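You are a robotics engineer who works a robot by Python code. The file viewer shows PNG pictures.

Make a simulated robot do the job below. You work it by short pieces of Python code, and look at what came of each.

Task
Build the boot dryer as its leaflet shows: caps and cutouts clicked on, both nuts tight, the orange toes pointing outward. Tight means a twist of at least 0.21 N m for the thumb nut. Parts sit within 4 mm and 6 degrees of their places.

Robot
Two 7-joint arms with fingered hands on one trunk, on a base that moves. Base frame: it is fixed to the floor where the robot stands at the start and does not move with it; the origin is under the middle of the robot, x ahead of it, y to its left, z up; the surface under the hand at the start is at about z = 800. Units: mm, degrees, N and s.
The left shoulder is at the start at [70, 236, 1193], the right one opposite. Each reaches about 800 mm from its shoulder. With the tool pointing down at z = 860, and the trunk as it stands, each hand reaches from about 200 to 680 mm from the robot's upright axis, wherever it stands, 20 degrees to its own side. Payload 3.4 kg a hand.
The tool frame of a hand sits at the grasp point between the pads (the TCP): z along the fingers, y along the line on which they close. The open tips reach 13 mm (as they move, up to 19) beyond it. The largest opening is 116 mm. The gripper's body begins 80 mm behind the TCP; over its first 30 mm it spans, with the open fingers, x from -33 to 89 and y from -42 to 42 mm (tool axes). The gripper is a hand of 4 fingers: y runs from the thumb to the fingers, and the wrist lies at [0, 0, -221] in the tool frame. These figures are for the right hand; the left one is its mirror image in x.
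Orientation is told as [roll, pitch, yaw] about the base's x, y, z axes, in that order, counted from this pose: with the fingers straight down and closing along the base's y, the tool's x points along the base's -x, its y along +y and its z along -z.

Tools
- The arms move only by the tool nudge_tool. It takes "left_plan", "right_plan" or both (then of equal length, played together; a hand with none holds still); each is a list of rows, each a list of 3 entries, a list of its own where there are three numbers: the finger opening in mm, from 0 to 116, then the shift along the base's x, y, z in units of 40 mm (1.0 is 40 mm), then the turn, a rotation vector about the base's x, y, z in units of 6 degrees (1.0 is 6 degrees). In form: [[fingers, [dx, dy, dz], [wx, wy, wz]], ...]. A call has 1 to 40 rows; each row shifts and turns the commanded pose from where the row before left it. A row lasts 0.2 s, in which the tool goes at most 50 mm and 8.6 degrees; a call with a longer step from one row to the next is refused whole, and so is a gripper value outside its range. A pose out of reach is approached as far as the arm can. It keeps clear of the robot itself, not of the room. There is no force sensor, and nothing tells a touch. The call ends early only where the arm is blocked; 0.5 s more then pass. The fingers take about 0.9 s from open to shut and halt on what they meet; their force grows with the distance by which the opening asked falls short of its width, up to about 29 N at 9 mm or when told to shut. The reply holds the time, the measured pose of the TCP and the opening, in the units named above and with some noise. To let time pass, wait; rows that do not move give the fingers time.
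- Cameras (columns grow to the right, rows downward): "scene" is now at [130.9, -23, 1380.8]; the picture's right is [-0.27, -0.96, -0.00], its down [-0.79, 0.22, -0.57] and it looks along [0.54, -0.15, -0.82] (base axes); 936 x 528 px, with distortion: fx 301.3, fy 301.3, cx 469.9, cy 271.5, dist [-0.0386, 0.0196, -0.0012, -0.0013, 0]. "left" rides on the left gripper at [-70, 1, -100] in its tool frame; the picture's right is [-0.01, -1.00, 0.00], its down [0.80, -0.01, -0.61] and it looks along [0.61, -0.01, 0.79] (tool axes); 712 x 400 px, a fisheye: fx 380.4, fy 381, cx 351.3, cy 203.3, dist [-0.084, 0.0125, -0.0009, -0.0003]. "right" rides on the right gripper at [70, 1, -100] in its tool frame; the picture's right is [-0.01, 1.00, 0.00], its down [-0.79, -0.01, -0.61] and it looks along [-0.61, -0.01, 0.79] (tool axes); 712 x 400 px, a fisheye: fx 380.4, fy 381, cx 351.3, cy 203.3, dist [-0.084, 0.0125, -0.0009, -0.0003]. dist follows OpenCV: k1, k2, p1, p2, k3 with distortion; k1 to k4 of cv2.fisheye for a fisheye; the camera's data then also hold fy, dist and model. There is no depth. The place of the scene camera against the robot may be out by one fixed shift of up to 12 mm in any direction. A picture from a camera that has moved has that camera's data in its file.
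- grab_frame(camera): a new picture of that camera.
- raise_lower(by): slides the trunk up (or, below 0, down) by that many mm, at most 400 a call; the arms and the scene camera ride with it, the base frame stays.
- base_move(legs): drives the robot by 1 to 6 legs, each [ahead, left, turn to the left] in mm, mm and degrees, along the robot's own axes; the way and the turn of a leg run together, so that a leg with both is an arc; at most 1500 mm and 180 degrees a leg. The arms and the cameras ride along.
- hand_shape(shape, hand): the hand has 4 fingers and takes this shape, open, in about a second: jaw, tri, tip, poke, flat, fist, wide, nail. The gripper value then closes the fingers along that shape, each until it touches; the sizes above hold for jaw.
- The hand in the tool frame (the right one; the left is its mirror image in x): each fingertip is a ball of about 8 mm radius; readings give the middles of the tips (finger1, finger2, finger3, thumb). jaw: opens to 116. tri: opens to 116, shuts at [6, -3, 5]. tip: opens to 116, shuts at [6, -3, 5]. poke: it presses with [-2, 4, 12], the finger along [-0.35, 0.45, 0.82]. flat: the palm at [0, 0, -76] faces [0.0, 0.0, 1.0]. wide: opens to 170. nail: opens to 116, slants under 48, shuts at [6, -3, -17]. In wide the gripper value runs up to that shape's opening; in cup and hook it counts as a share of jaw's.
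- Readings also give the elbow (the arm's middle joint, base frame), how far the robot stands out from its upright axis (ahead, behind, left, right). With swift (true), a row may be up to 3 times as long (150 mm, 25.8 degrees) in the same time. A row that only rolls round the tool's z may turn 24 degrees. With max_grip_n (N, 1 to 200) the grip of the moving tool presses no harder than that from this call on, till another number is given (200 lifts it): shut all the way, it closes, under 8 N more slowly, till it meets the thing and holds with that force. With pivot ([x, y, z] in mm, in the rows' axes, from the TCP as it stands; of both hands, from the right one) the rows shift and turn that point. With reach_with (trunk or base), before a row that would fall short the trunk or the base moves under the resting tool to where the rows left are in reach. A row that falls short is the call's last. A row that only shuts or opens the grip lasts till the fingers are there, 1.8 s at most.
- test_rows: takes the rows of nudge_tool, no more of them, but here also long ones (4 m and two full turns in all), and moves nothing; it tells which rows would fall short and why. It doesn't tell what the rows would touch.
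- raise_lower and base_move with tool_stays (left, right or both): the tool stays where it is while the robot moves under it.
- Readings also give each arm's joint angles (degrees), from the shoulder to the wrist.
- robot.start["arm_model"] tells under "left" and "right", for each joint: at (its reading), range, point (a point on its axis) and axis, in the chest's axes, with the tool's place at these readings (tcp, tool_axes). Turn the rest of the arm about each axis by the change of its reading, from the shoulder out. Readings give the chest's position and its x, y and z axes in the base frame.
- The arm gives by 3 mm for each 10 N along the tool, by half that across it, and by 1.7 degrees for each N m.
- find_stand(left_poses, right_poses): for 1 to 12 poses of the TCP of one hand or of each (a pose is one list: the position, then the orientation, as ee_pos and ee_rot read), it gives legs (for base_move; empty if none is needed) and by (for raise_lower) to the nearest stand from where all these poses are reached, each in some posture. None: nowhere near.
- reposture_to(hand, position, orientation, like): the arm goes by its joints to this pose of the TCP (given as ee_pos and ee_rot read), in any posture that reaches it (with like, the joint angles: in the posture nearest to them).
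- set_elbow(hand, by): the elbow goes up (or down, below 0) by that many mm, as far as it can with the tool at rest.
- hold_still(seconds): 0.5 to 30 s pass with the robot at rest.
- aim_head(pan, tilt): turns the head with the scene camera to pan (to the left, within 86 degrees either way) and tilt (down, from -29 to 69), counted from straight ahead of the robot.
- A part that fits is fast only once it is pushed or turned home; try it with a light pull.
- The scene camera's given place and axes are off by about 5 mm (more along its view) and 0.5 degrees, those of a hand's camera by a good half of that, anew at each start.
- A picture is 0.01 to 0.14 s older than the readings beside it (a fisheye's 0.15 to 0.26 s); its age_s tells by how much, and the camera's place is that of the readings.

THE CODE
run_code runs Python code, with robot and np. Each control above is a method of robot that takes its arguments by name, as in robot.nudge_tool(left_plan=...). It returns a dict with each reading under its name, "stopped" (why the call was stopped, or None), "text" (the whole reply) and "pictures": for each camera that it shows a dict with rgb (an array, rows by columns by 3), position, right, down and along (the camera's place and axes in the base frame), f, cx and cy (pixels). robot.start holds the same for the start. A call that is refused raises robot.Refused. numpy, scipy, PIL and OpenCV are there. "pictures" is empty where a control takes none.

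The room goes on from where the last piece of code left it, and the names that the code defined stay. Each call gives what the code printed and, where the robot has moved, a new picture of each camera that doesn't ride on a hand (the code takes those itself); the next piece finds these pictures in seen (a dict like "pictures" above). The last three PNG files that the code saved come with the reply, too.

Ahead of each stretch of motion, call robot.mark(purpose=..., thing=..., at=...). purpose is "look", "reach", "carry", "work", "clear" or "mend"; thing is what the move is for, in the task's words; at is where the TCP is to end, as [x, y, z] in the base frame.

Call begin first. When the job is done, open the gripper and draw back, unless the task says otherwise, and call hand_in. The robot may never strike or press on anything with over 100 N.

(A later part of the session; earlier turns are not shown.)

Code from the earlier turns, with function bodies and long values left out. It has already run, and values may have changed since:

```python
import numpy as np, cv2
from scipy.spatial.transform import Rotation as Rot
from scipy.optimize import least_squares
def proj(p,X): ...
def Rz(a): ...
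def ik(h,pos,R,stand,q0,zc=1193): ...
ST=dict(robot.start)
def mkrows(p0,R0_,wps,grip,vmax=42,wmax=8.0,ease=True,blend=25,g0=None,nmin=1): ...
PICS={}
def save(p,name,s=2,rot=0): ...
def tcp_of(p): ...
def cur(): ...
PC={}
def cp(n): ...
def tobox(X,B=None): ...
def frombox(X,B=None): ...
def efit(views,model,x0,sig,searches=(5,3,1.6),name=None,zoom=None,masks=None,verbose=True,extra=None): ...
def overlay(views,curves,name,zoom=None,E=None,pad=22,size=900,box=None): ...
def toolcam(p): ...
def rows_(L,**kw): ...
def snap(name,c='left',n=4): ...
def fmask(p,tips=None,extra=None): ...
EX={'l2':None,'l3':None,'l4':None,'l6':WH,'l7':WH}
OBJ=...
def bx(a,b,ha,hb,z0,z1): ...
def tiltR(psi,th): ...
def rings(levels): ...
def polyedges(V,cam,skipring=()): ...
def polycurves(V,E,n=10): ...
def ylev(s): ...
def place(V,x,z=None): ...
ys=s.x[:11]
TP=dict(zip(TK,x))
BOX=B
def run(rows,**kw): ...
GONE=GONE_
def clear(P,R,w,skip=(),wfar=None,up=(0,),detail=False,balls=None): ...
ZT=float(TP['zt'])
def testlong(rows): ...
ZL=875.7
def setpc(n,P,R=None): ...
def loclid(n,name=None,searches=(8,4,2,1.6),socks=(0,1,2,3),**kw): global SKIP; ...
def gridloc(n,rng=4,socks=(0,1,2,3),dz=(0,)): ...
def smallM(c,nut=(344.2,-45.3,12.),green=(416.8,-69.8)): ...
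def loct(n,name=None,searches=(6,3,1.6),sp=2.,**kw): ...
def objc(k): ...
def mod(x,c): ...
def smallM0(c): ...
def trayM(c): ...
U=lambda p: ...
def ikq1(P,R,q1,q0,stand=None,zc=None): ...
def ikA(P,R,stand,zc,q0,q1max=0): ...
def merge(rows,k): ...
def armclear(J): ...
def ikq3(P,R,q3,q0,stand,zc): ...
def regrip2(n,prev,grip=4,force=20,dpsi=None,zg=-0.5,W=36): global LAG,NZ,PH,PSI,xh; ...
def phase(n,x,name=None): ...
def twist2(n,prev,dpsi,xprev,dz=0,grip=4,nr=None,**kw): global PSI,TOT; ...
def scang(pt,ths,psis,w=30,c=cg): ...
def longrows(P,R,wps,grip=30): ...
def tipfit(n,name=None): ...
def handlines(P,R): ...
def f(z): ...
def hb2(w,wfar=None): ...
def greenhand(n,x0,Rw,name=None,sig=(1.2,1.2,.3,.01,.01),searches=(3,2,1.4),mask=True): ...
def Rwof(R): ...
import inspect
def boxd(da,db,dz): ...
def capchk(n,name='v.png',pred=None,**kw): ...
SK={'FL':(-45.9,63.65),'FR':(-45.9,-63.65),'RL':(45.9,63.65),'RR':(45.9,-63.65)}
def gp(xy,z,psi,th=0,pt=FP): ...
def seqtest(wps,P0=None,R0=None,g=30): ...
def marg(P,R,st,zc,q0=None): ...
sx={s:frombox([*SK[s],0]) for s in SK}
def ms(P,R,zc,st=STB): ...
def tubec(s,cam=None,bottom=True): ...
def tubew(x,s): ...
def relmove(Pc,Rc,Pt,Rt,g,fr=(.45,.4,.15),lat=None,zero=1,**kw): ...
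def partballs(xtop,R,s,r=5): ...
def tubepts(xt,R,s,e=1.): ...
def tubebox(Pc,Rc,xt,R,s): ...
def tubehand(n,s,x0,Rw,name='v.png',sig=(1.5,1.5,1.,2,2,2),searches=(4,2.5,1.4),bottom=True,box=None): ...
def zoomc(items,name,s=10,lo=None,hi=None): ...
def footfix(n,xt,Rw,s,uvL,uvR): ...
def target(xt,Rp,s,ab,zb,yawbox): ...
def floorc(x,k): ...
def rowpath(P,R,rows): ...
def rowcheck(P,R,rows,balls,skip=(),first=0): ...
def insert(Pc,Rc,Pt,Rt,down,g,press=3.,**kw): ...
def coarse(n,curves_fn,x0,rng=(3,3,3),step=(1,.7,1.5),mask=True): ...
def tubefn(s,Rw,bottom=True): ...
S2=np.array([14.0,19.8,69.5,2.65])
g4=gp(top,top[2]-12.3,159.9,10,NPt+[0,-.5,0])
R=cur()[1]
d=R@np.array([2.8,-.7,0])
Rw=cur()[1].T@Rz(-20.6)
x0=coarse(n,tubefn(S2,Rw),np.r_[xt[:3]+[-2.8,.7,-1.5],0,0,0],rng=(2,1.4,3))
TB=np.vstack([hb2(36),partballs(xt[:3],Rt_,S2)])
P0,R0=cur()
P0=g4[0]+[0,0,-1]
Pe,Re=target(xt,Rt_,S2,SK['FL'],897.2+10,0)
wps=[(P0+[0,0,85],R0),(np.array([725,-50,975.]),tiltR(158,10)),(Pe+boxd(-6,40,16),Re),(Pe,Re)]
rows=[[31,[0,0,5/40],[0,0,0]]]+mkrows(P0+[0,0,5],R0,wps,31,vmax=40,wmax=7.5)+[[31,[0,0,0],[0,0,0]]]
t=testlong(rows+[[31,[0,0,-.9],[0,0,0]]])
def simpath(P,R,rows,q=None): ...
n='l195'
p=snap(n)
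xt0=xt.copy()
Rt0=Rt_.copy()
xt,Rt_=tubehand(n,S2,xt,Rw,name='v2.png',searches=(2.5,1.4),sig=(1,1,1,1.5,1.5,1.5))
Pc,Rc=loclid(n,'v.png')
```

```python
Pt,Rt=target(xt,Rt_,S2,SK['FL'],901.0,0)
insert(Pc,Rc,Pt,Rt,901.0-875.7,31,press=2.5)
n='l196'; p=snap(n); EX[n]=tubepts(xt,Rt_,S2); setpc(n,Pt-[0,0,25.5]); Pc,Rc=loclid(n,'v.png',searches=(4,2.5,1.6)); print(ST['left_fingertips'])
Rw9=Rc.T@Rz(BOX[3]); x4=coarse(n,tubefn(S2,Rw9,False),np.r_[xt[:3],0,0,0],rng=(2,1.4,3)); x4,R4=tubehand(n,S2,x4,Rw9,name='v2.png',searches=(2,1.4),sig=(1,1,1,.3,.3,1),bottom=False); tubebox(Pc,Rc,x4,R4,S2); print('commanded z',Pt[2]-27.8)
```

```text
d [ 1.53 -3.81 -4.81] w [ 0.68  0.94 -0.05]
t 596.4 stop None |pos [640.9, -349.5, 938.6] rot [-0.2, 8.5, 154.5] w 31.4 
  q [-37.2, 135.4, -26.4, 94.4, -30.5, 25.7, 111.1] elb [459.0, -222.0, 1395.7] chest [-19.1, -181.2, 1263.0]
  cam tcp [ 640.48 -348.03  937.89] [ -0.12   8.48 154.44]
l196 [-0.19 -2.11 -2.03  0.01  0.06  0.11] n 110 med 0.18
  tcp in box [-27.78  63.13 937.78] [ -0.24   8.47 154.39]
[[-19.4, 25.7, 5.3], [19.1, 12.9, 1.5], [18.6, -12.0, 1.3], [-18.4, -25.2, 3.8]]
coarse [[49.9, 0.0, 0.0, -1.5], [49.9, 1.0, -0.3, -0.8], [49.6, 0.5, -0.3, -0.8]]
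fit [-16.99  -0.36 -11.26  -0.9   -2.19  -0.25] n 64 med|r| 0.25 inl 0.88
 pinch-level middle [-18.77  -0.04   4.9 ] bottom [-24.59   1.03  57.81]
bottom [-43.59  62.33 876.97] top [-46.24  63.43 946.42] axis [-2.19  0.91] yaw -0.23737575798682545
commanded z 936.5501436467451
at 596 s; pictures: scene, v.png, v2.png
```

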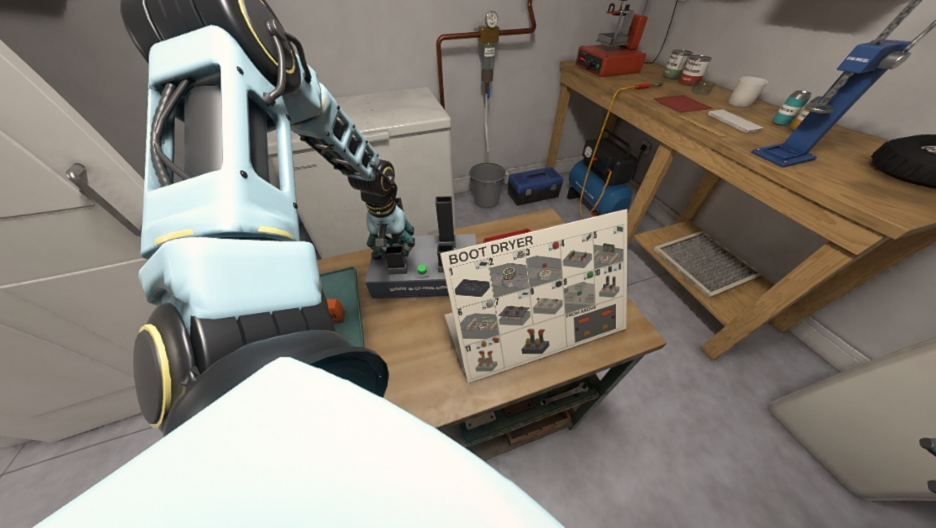

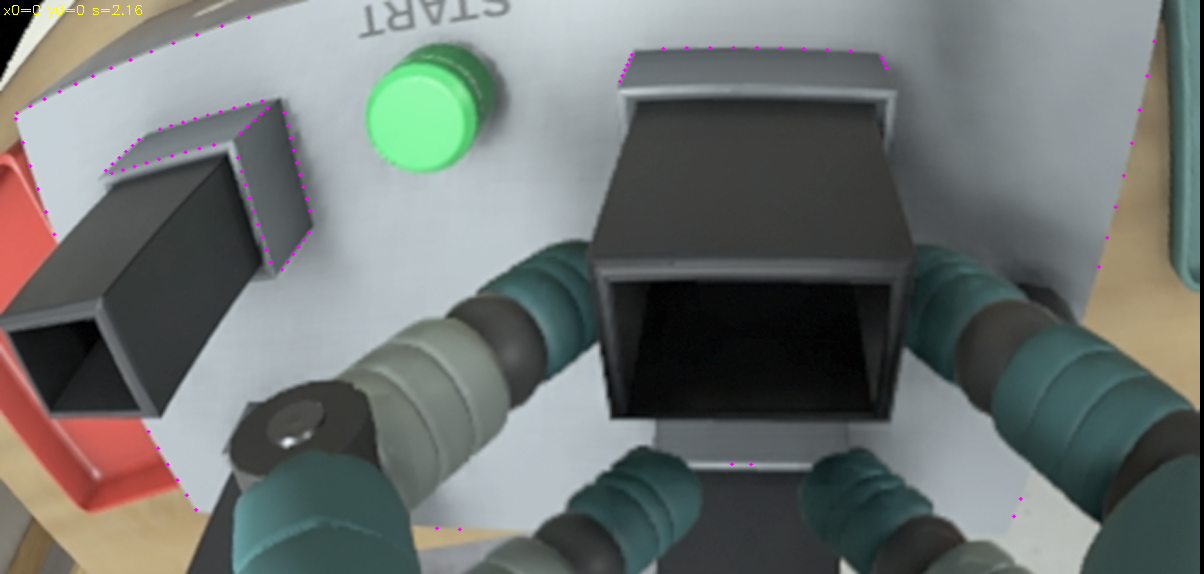

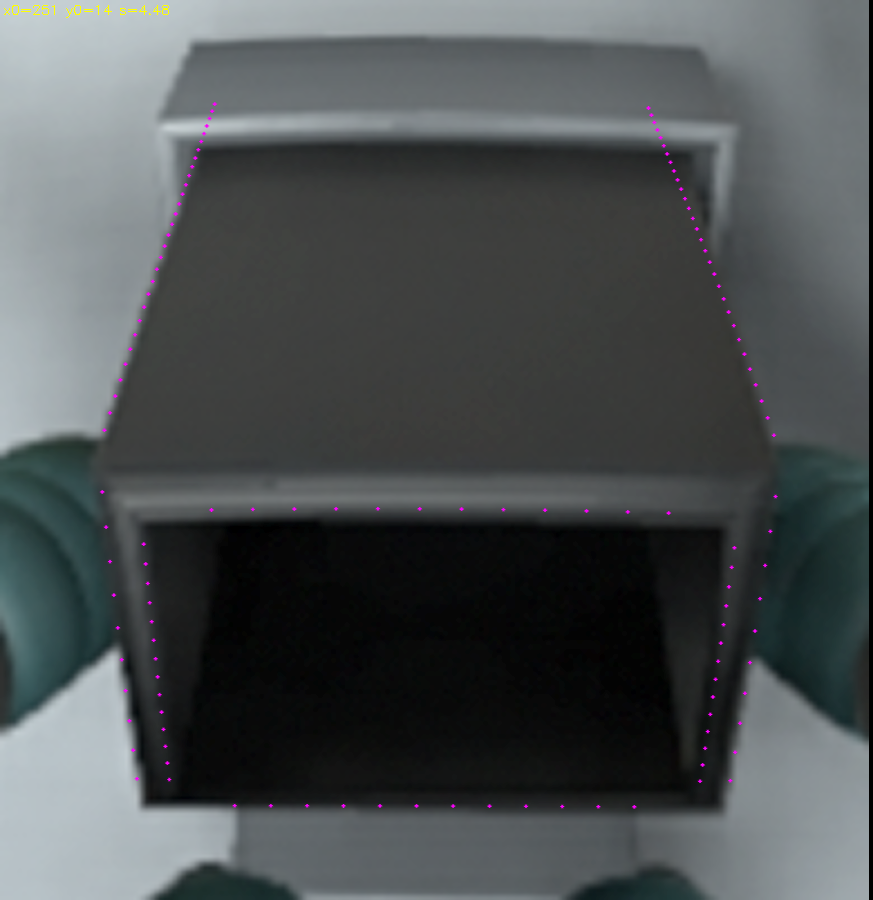

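```python
robot.mark(purpose='clear',thing='short tube',at=[641,-349,980])
rows_([(55,[0,0,1.],[0,0,0],1),(55,[0,0,0],[0,0,0],2)],max_grip_n=200); print(ST['left_fingertips'])
OBJ['TFL']=[bx(-45.9,63.65,14.3,20.2,875,946)]
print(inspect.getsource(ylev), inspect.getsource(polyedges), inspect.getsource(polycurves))
CP=np.array([0,0.3,4.9]); P0,R0=cur()
YH={k:np.array([TP[k+'x'],TP[k+'y'],TP[k+'w']]) for k in ('y1','y2')}
gy2=gp(YH['y2'],ZT+34,94.7,0,CP); gy1=gp(YH['y1'],ZT+34,59.5,0,CP); fy={s:gp(sx[s],945.5-16+35,64.35,0,CP) for s in ('FR','FL')}
print(clear(*gy2,48,skip=('y2',),detail=True,balls=hb2(48)),clear(*gy1,48,skip=('y1','y2'),detail=True,balls=hb2(48)),clear(*fy['FR'],52,detail=True,balls=hb2(52)))
up=lambda g,z:(g[0]+[0,0,z],g[1])
wps=[up((P0,R0),42),up(gy2,66),gy2,up(gy2,70),(np.array([600,-330,1010.]),tiltR(70,0)),up(fy['FR'],26),up(fy['FR'],-3),up(fy['FR'],70),(np.array([600,-330,1010.]),tiltR(64,0)),up(gy1,66),gy1,up(gy1,70),up(fy['FL'],26),up(fy['FL'],-3)]
print(seqtest(wps))
```

```text
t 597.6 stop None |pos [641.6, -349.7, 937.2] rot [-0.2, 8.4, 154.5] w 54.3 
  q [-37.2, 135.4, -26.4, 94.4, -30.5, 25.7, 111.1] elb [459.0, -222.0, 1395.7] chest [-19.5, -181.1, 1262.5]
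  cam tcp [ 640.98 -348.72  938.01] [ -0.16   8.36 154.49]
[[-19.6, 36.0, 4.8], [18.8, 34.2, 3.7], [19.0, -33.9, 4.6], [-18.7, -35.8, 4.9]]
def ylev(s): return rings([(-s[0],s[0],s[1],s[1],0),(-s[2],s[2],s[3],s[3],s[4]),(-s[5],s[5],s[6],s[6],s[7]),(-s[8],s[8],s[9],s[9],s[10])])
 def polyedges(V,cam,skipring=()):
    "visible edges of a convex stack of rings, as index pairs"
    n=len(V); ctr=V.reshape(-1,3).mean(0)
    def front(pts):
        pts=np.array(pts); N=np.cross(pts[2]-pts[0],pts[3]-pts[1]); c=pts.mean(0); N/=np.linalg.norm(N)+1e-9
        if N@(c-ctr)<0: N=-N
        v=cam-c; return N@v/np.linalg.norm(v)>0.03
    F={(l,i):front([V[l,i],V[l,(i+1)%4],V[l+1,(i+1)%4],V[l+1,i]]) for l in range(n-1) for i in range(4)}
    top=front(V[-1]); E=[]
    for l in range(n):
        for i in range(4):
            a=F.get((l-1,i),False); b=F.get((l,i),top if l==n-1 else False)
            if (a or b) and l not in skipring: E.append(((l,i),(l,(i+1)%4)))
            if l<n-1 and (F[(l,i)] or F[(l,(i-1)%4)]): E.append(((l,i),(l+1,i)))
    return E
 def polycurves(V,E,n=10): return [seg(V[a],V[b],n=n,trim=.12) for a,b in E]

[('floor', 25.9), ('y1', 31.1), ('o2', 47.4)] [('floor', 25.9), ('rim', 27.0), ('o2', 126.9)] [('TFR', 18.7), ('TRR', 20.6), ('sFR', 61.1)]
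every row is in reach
at 598 s; pictures: scene
```

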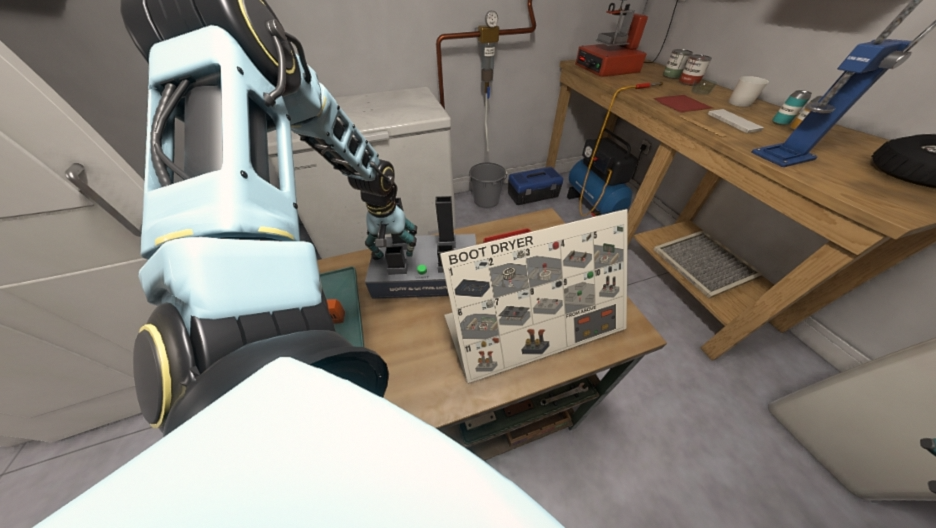

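```python
robot.mark(purpose='reach',thing='yellow head',at=[float(v) for v in gy2[0].round()])
wps=[(P0+[-3,2,42],R0),(np.array([655,-240,980.]),tiltR(138,6)),(gy2[0]+[-4,-22,84],tiltR(98,0)),up(gy2,62)]
rows=[[55,[0,0,14/40],[0,0,0]]]+mkrows(P0+[0,0,14],R0,wps,55,vmax=45,wmax=8.3,blend=16)+[[55,[0,0,0],[0,0,0]]]
for r_ in rows[5:]: r_[0]=48.
c=rowcheck(Pc,Rc,rows,hb2(52)); print(c); t=testlong(rows); print(len(rows),t)
def yfn(Rw,x0,n,s=None,V0=None):
    V0=ylev(ys if s is None else s) if V0 is None else V0; cam=toolcam(PICS[n])['position']
    def vv(x): return V0@(Rw@Rot.from_rotvec(x[3:6],degrees=True).as_matrix()).T+x[:3]
    E=polyedges(vv(np.array(x0,float)),cam); return lambda x:polycurves(vv(x),E,n=12)
def headhand(n,fn,x0,Rw,name='v.png',sig=(1,1,1,.3,.3,1.5),searches=(2.5,1.4)):
    q=toolcam(PICS[n]); m=cv2.erode(fmask(PICS[n]),np.ones((3,3),np.uint8))
    x=efit(q,lambda x,k:fn(x),x0,sig,searches=searches,masks=[m],name=name); return x,Rw@Rot.from_rotvec(x[3:6],degrees=True).as_matrix()
if 'fall short' not in t and min(v for k,v in c)>4:
    run(rows); n='l197'; p=snap(n); save(p,'v3.png'); Pc,Rc=cur()
    Rw=Rc.T@Rz(YH['y2'][2]); x0=np.r_[(np.r_[YH['y2'][:2],ZT]-Pc)@Rc,0,0,0]; print(x0); fn=yfn(Rw,x0,n)
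    x0=coarse(n,fn,x0,rng=(4,3.5,3)); xy,Ry=headhand(n,fn,x0,Rw)
```

```text
[('TFL', 5.3), ('TFL', 6.0), ('TFL', 13.1), ('TFL', 19.2), ('TFL', 33.8), ('TFL', 63.8), ('o2', 77.0), ('y2', 62.0), ('y2', 41.7), ('y2', 31.5), ('y2', 25.3), ('y2', 25.3)]
12 every row is in reach
left fingertips at the last pose, as now bent (base frame): [[661.0, -14.0, 902.0], [666.0, -51.0, 903.0], [734.0, -46.0, 903.0], [733.0, -8.0, 902.0]]
t 600.6 stop None |pos [700.3, -29.6, 909.1] rot [-0.1, 0.2, 94.6] w 48.6 
  q [26.7, 110.8, -95.1, 68.7, -31.1, 45.6, 5.2] elb [462.2, -41.1, 1324.0] chest [-19.3, -179.6, 1263.0]
  rows 12 cam tcp [699.15 -27.53 907.98] [-0.14  0.21 94.59]
[  0.06   1.59 101.09   0.     0.     0.  ]
coarse [[30.5, -4.0, -3.2, 3.0], [30.2, -4.0, -3.5, 3.0], [29.7, -4.0, -3.2, 2.2]]
fit [ -8.13  -1.6  103.7    0.2    3.24   2.56] n 101 med|r| 0.39 inl 0.73
at 601 s; pictures: scene, v3.png, v.png
```

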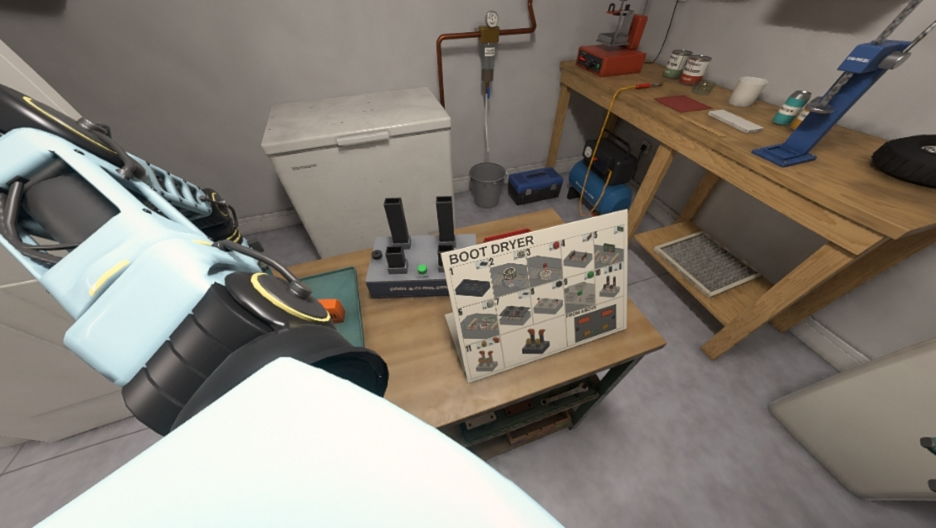

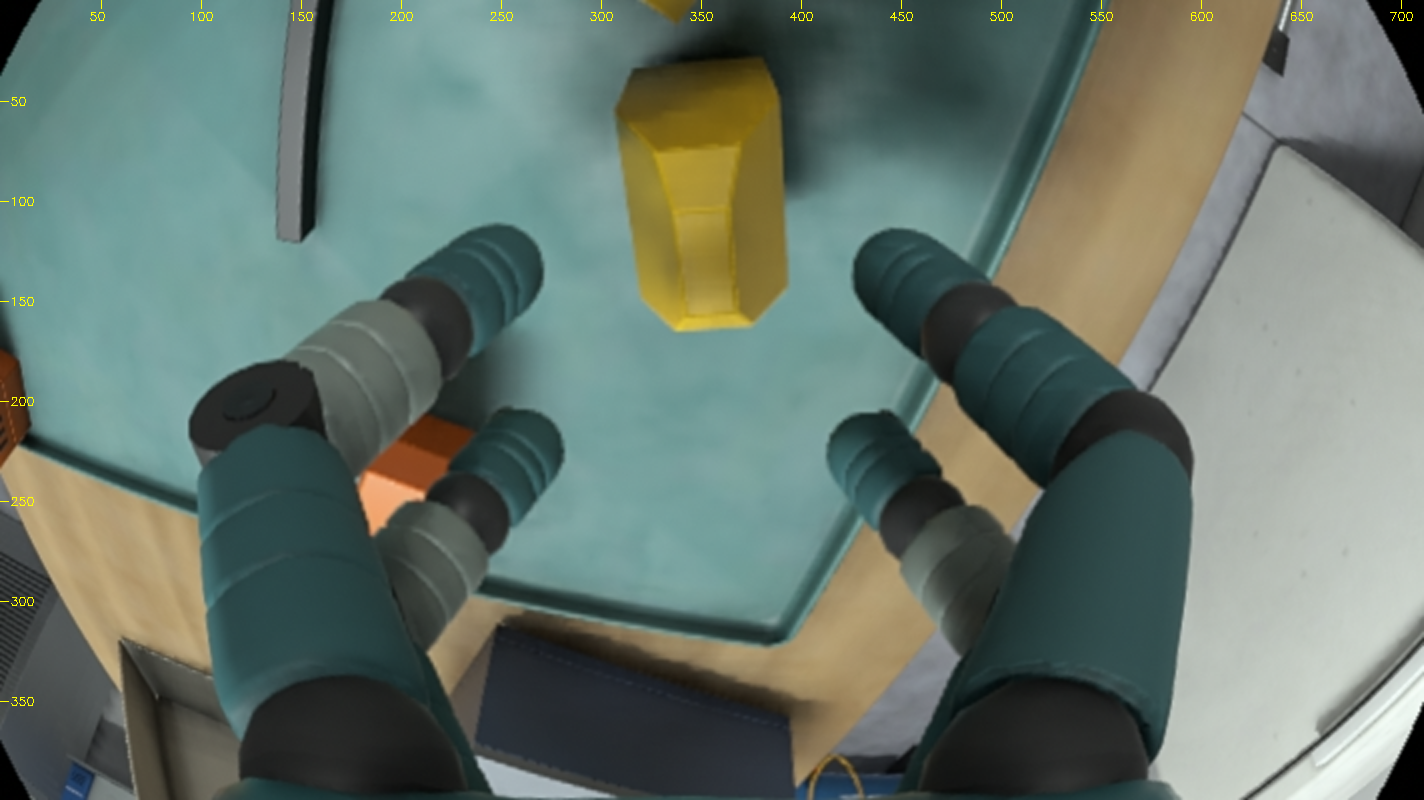

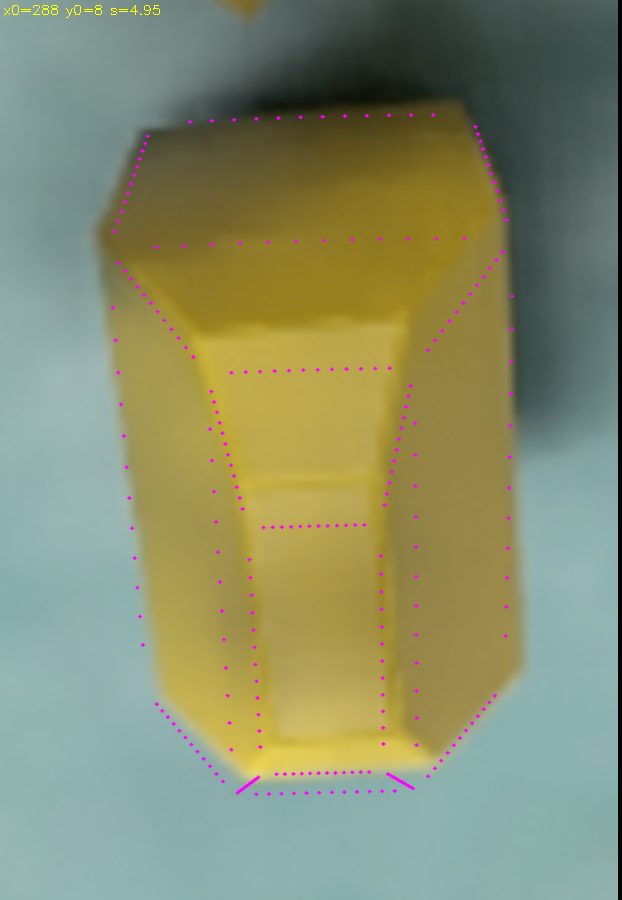

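```python
uv=np.array([(141,131),(463,102),(97,236),(507,205),(198,338),(408,319),(243,484),(383,476),(271,742),(400,735),(247,782),(441,762),(163,698),(524,668)],float); uv=(uv+.5)/4.95-.5+[288,8]
def ypts(s):
    L=[(s[0],s[1],0),(s[2],s[3],s[4]),(s[5],s[6],s[7]),(s[8],s[9],s[10])]
    idx=[(0,-1,-1),(0,-1,1),(1,-1,-1),(1,-1,1),(2,-1,-1),(2,-1,1),(3,-1,-1),(3,-1,1),(3,1,-1),(3,1,1),(2,1,-1),(2,1,1),(1,1,-1),(1,1,1)]
    return np.array([[a*L[l][0],b*L[l][1],L[l][2]] for l,a,b in idx])
q=toolcam(PICS['l197']); Rw=Rc.T@Rz(YH['y2'][2])
def f(z): return (proj(q,ypts(ys)@(Rw@Rz(z[3])).T+z[:3])-uv).ravel()
s=least_squares(f,[-5,0,102,3]); print(s.x,np.round(s.fun,1))
x0=np.r_[s.x[:3],0,0,s.x[3]]; fn=yfn(Rw,x0,'l197'); xy,Ry=headhand('l197',fn,x0,Rw,sig=(1,1,1.5,.1,.1,1.5))
yw=Pc+Rc@xy[:3]; yaw=YH['y2'][2]+xy[5]; print('world',yw,yaw)
names=[k for k in PICS if k.startswith('l') and k in PC]
V=place(ylev(ys),[yw[0],yw[1],yaw]); good=[]
for k in names:
    qq=cp(k); U=proj(qq,V.reshape(-1,3)); dd=(V.reshape(-1,3).mean(0)-qq['position']); 
    if dd@qq['along']>40 and U.min()>10 and U[:,0].max()<700 and U[:,1].max()<390 and np.linalg.norm(dd)<380 and fmask(PICS[k])[int(U[:,1].mean()),int(U[:,0].mean())]==0: good.append((k,int(np.linalg.norm(dd))))
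print(good)
```

```text
[ -8.18  -1.87 101.98   5.62] [ 0.4  0.3 -0.1  1.   0.1 -0.3 -0.6 -0.7 -0.2 -0.5 -0.  -0.1  0.4  0.  -0.6 -0.5  0.7  0.9 -0.   0.5  0.7 -0.5 -0.7  0.8 -0.3 -0.8  0.3 -0.1]
fit [ -8.8   -1.71 101.55   0.12   0.5    5.43] n 201 med|r| 0.33 inl 0.67
world [700.43 -18.97 806.4 ] -79.85300370477322
[('l4', 229), ('l33', 213), ('l94', 355), ('l95', 353), ('l96', 351), ('l97', 349), ('l98', 349), ('l102', 351), ('l103', 350), ('l113', 357), ('l114', 346), ('l115', 346), ('l116', 345), ('l117', 345), ('l156', 345), ('l157', 370), ('l158', 346), ('l180', 318)]
at 601 s; pictures: v.png
```

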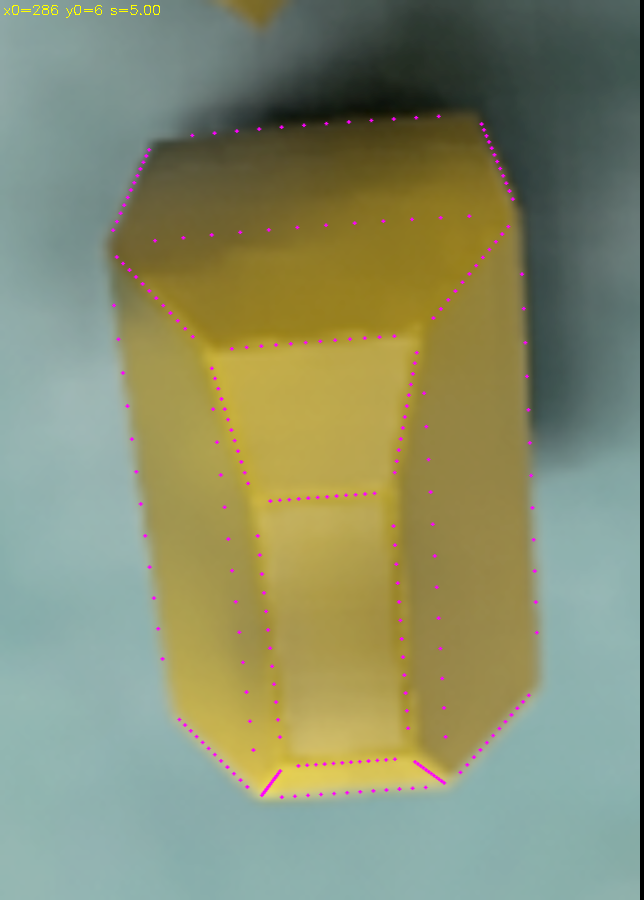

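```python
Vn=place(ylev(ys),[yw[0]-1.5,yw[1]+.5,yaw])
def ycur(k): cam=cp(k)['position']; return polycurves(Vn,polyedges(Vn,cam),n=6)
ks=['l4','l33','l94','l180']; overlay([cp(k) for k in ks],[ycur(k) for k in ks],'v.png',size=560)
print([ (k,PICS[k]['st']['t'] if 'st' in PICS[k] else None) for k in ks])
```

```text
[('l4', None), ('l33', 83.2), ('l94', 217.4), ('l180', 548.7)]
at 601 s; pictures: v.png
```

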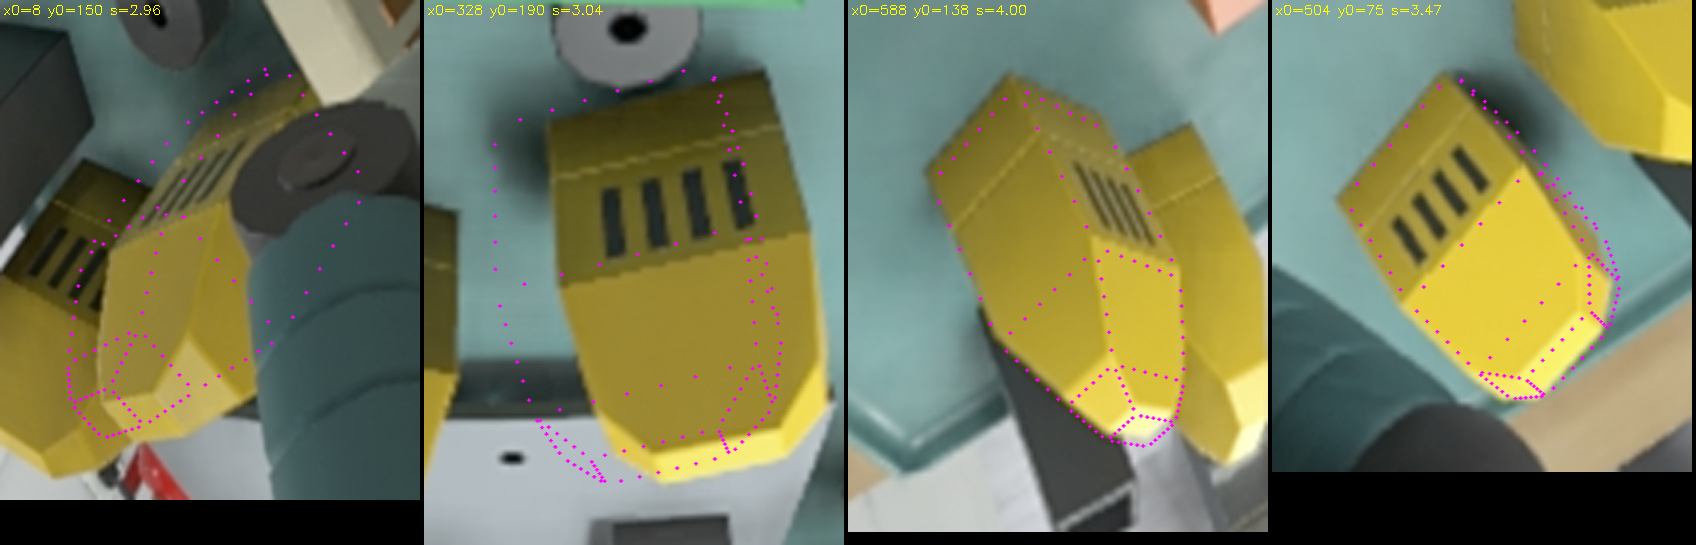

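```python
YH['y2']=np.array([yw[0],yw[1],yaw]); gy2=gp(yw,yw[2]+35,yaw+180,0,CP)
relmove(Pc,Rc,gy2[0],gy2[1],48,fr=(.12,.33,.37,.18),lat=(.6,.4,0,0))
n='l198'; p=snap(n); Rw=Rwof(cur()[1]); x0=np.array([0,.3,39.9,0,0,0]); fn=yfn(Rw,x0,n); x0=coarse(n,fn,x0); xy,Ry=headhand(n,fn,x0,Rw,sig=(1,1,1.5,.1,.1,1.5)); print(ST['left_fingertips'])
```

```text
d [  1.58   8.61 -61.67] w [0.19 0.17 5.56]
t 602.2 stop None |pos [699.9, -20.8, 846.9] rot [0.1, -0.3, 100.1] w 48.6 
  q [27.6, 99.5, -103.2, 58.5, -22.3, 42.4, 4.4] elb [475.1, -55.9, 1274.4] chest [-19.1, -179.6, 1263.0]
  cam tcp [699.18 -18.9  847.22] [  0.08  -0.32 100.19]
coarse [[97.8, 0.5, 0.5, -0.8], [97.7, 1.0, 0.5, 0.0], [94.3, 1.5, 0.5, 0.8]]
fit [ 0.23  0.69 40.12  0.05  0.83  0.43] n 209 med|r| 0.24 inl 0.88
[[-18.2, 31.8, 3.6], [19.2, 31.7, 4.9], [18.9, -31.5, 4.6], [-18.8, -31.5, 3.7]]
at 602 s; pictures: scene, v.png
```

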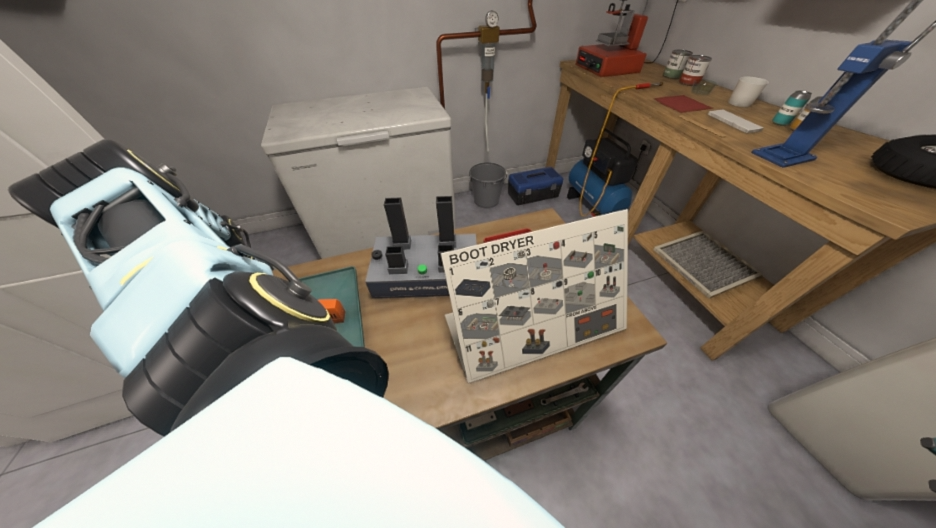

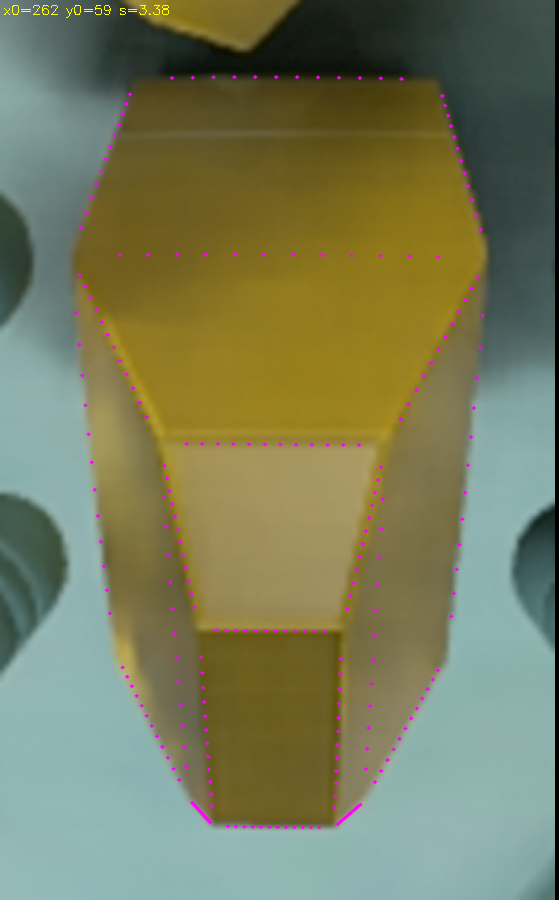

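```python
vs=[toolcam(PICS[k]) for k in ('l197','l198')]; ms_=[cv2.erode(fmask(PICS[k]),np.ones((3,3),np.uint8)) for k in ('l197','l198')]
Rws=[tcp_of(PICS['l197'])[1].T@Rz(YH['y2'][2]),Rw]
Es=[polyedges(ylev(ys)@Rws[k].T+p_,vs[k]['position']) for k,p_ in enumerate(([-8.2,-1.8,102],[.5,.7,40]))]
Es=[[e for e in E if not (e[0][0]==2 and e[1][0]==2 and abs(ylev(ys)[e[0]][0]-ylev(ys)[e[1]][0])>5)] for E in Es]
def ymod(x,k): return polycurves(ylev(np.r_[23.4,17.5,x[8:]])@(Rws[k]@Rz(x[4*k+3])).T+x[4*k:4*k+3],Es[k],n=12)
xx=efit(vs,ymod,np.r_[-7.6,-1.8,104,0,1.3,.7,41.5,.3,ys[2:]*1.015],[1.5,1.5,2,1.5]*2+[.2,.2,1.5,1,1,1.5,1,1,1.5],searches=(2.5,1.4),masks=ms_,name='v2.png')
ys2=np.r_[23.4,17.5,xx[8:]]; xy=np.r_[xx[4:7],0,0,xx[7]]
rows_([(39,[0,0,0],[0,0,0],1),(27,[0,0,0],[0,0,0],1),(27,[0,0,0],[0,0,0],3)],max_grip_n=10)
n='l199'; p=snap(n); fn=yfn(Rw,xy,n,ys2); x0=coarse(n,fn,xy,rng=(2,1.4,3)); xy,Ry=headhand(n,fn,x0,Rw,sig=(1,1,1.5,1,1,1.5)); print(ST['left_fingertips'])
```

```text
fit [ -7.95  -1.69 103.66   0.2    1.26   0.73  41.88   0.39  23.16  17.46  46.04  19.54   8.23  67.55  10.91   5.01  78.09] n 419 med|r| 0.22 inl 0.85
t 604.1 stop None |pos [700.0, -20.7, 846.9] rot [0.1, -0.4, 100.1] w 34.2 
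  q [27.5, 99.5, -103.2, 58.5, -22.3, 42.4, 4.4] elb [475.1, -55.9, 1274.4] chest [-19.0, -179.6, 1263.0]
  cam tcp [699.21 -18.76 847.29] [  0.05  -0.35 100.19]
coarse [[76.6, 0.5, -1.4, -0.8], [75.9, 1.0, -1.4, 0.0], [75.0, 0.0, -1.4, -0.8]]
fit [ 1.69 -0.75 41.42  0.15  0.04 -0.48] n 181 med|r| 0.21 inl 0.93
[[-18.5, 21.9, 4.4], [18.5, 23.2, 4.0], [19.0, -22.8, 3.7], [-18.6, -24.1, 4.2]]
at 604 s; pictures: scene, v2.png, v.png
```

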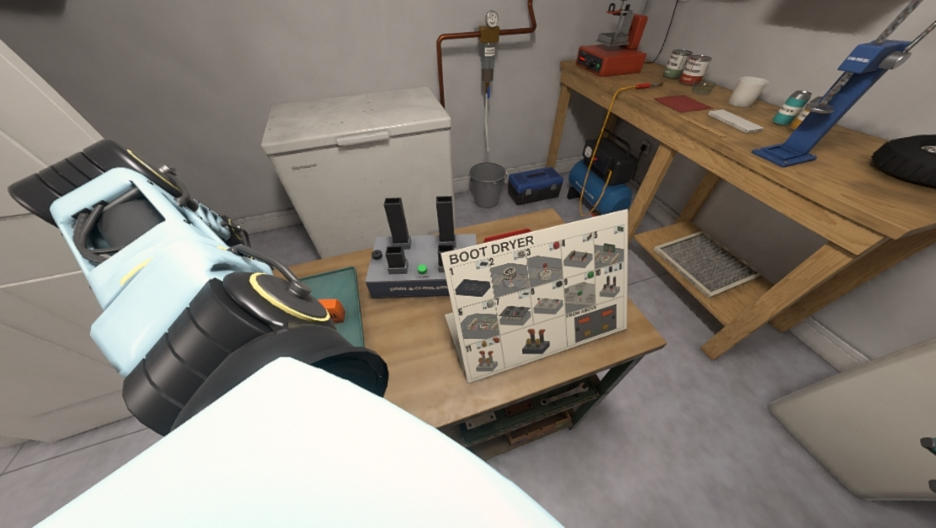

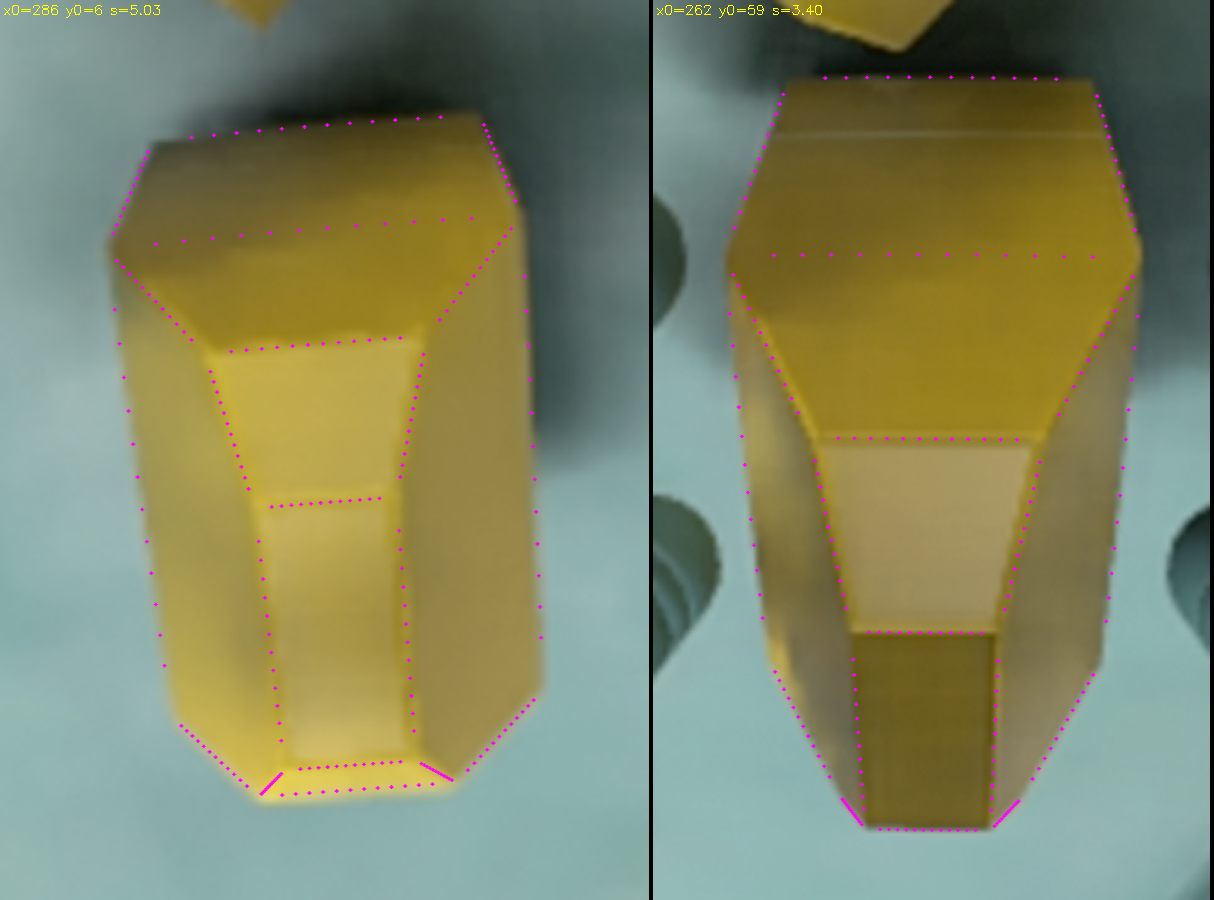

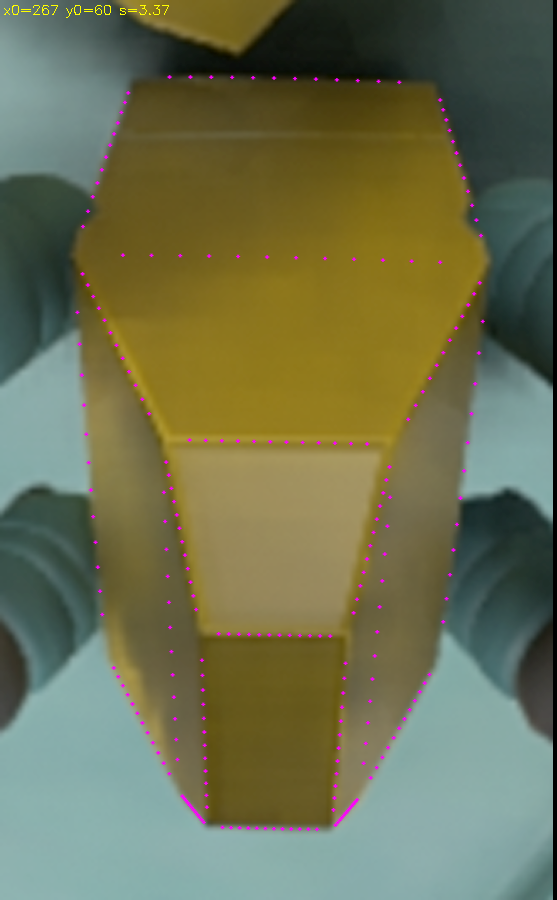

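```python
GONE.add('y2'); OBJ.pop('y2',None)
YS=np.array([23.4,17.5,78.1])
def htarget(x,Rp,ab,zb,yawbox):
    R=Rz(BOX[3]+yawbox)@Rp.T; return frombox([ab[0],ab[1],zb])-R@x[:3],R
def headbox(Pc,Rc,x,R):
    Rb=Rz(BOX[3]).T@Rc@R; print('bottom',tobox(Pc+Rc@x[:3]),'axis',np.degrees(Rb[:2,2]),'yaw',np.degrees(np.arctan2(Rb[1,0],Rb[0,0])))
TB=np.vstack([hb2(32),partballs(xy[:3]+Ry[:,2]*78,Ry,YS)])
P0,R0=cur()
Pe,Re=htarget(xy,Ry,SK['FR'],945.7+9,-90)
wps=[(P0+[0,0,75],R0),(np.array([640,-190,1000.]),tiltR(86,0)),(frombox([-62,63,1012]),tiltR(70,0)),(Pe+boxd(-5,32,12),Re),(Pe,Re)]
rows=[[27,[0,0,5/40],[0,0,0]]]+mkrows(P0+[0,0,5],R0,wps,27,vmax=42,wmax=7.5)+[[27,[0,0,0],[0,0,0]]]
c=rowcheck(P0,R0,rows,TB,skip=('floor',)); print(Pe,c); t=testlong(rows+[[27,[0,0,-.75],[0,0,0]]]); print(len(rows),t)
def tubesM(cam,which=('FR','FL','RR','RL')):
    M=[]
    for k in which:
        H=70 if k[0]=='F' else 150; V=rings([(-14,14,19.85,19.85,22),(-14,14,19.85,19.85,H-2.5)]); V=frombox(V+[*SK[k],ZL])
        E=[e for e in polyedges(V,cam) if e[0][0]!=e[1][0]]; M.append(('T'+k,polycurves(V,E,n=10)))
    return M
if 'fall short' not in t and min(v for k,v in c)>4:
    robot.mark(purpose='carry',thing='yellow head',at=[float(v) for v in (Pe-[0,0,25]).round()])
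    run(rows); n='l200'; p=snap(n); print(ST['left_fingertips']); save(p,'v3.png')
    xy0=xy.copy(); xy,Ry=headhand(n,fn,xy,Rw,name='v2.png',sig=(1,1,1.5,1,1,1.5))
    EX[n]=ylev(ys2*1.04).reshape(-1,3)@Ry.T+xy[:3]; Pc,Rc=loclid(n,'v.png'); headbox(Pc,Rc,xy,Ry)
```

```text
[ 566.68 -451.67  996.13] [('y1', 16.7), ('y1', 16.7), ('y1', 16.8), ('y1', 29.5), ('o2', 51.2), ('o2', 52.4), ('o2', 61.0), ('o2', 75.5), ('TFL', 76.3), ('TFL', 41.0), ('TFL', 19.3), ('TFL', 19.8), ('TFL', 21.0), ('TFL', 21.6), ('TFR', 12.0), ('TFR', 6.6), ('TFR', 6.6)]
17 every row is in reach
left fingertips at the last pose, as now bent (base frame): [[556.0, -428.0, 961.0], [539.0, -461.0, 961.0], [580.0, -481.0, 961.0], [597.0, -447.0, 961.0]]
t 608.0 stop None |pos [565.5, -454.2, 996.5] rot [0.4, 0.0, 64.8] w 34.1 
  q [-39.6, 126.2, 7.6, 89.7, -56.5, 57.1, 49.5] elb [474.2, -206.2, 1370.8] chest [-19.6, -180.3, 1263.2]
  rows 17 cam tcp [ 566.56 -452.54  996.47] [ 0.44 -0.12 64.9 ]
[[-18.5, 21.9, 4.4], [18.5, 23.2, 4.0], [19.0, -22.8, 3.7], [-18.6, -24.1, 4.2]]
fit [ 1.74 -0.97 41.35  0.23 -0.06 -0.4 ] n 182 med|r| 0.24 inl 0.84
l200 [-1.69 -2.57 -1.65  0.01 -0.02 -0.  ] n 68 med 0.27
  tcp in box [-48.04 -59.99 996.24] [ 0.46 -0.12 64.89]
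bottom [-47.38 -61.64 954.87] axis [0.15 0.27] yaw -89.85947118673032
at 608 s; pictures: scene, v3.png, v2.png, v.png
```

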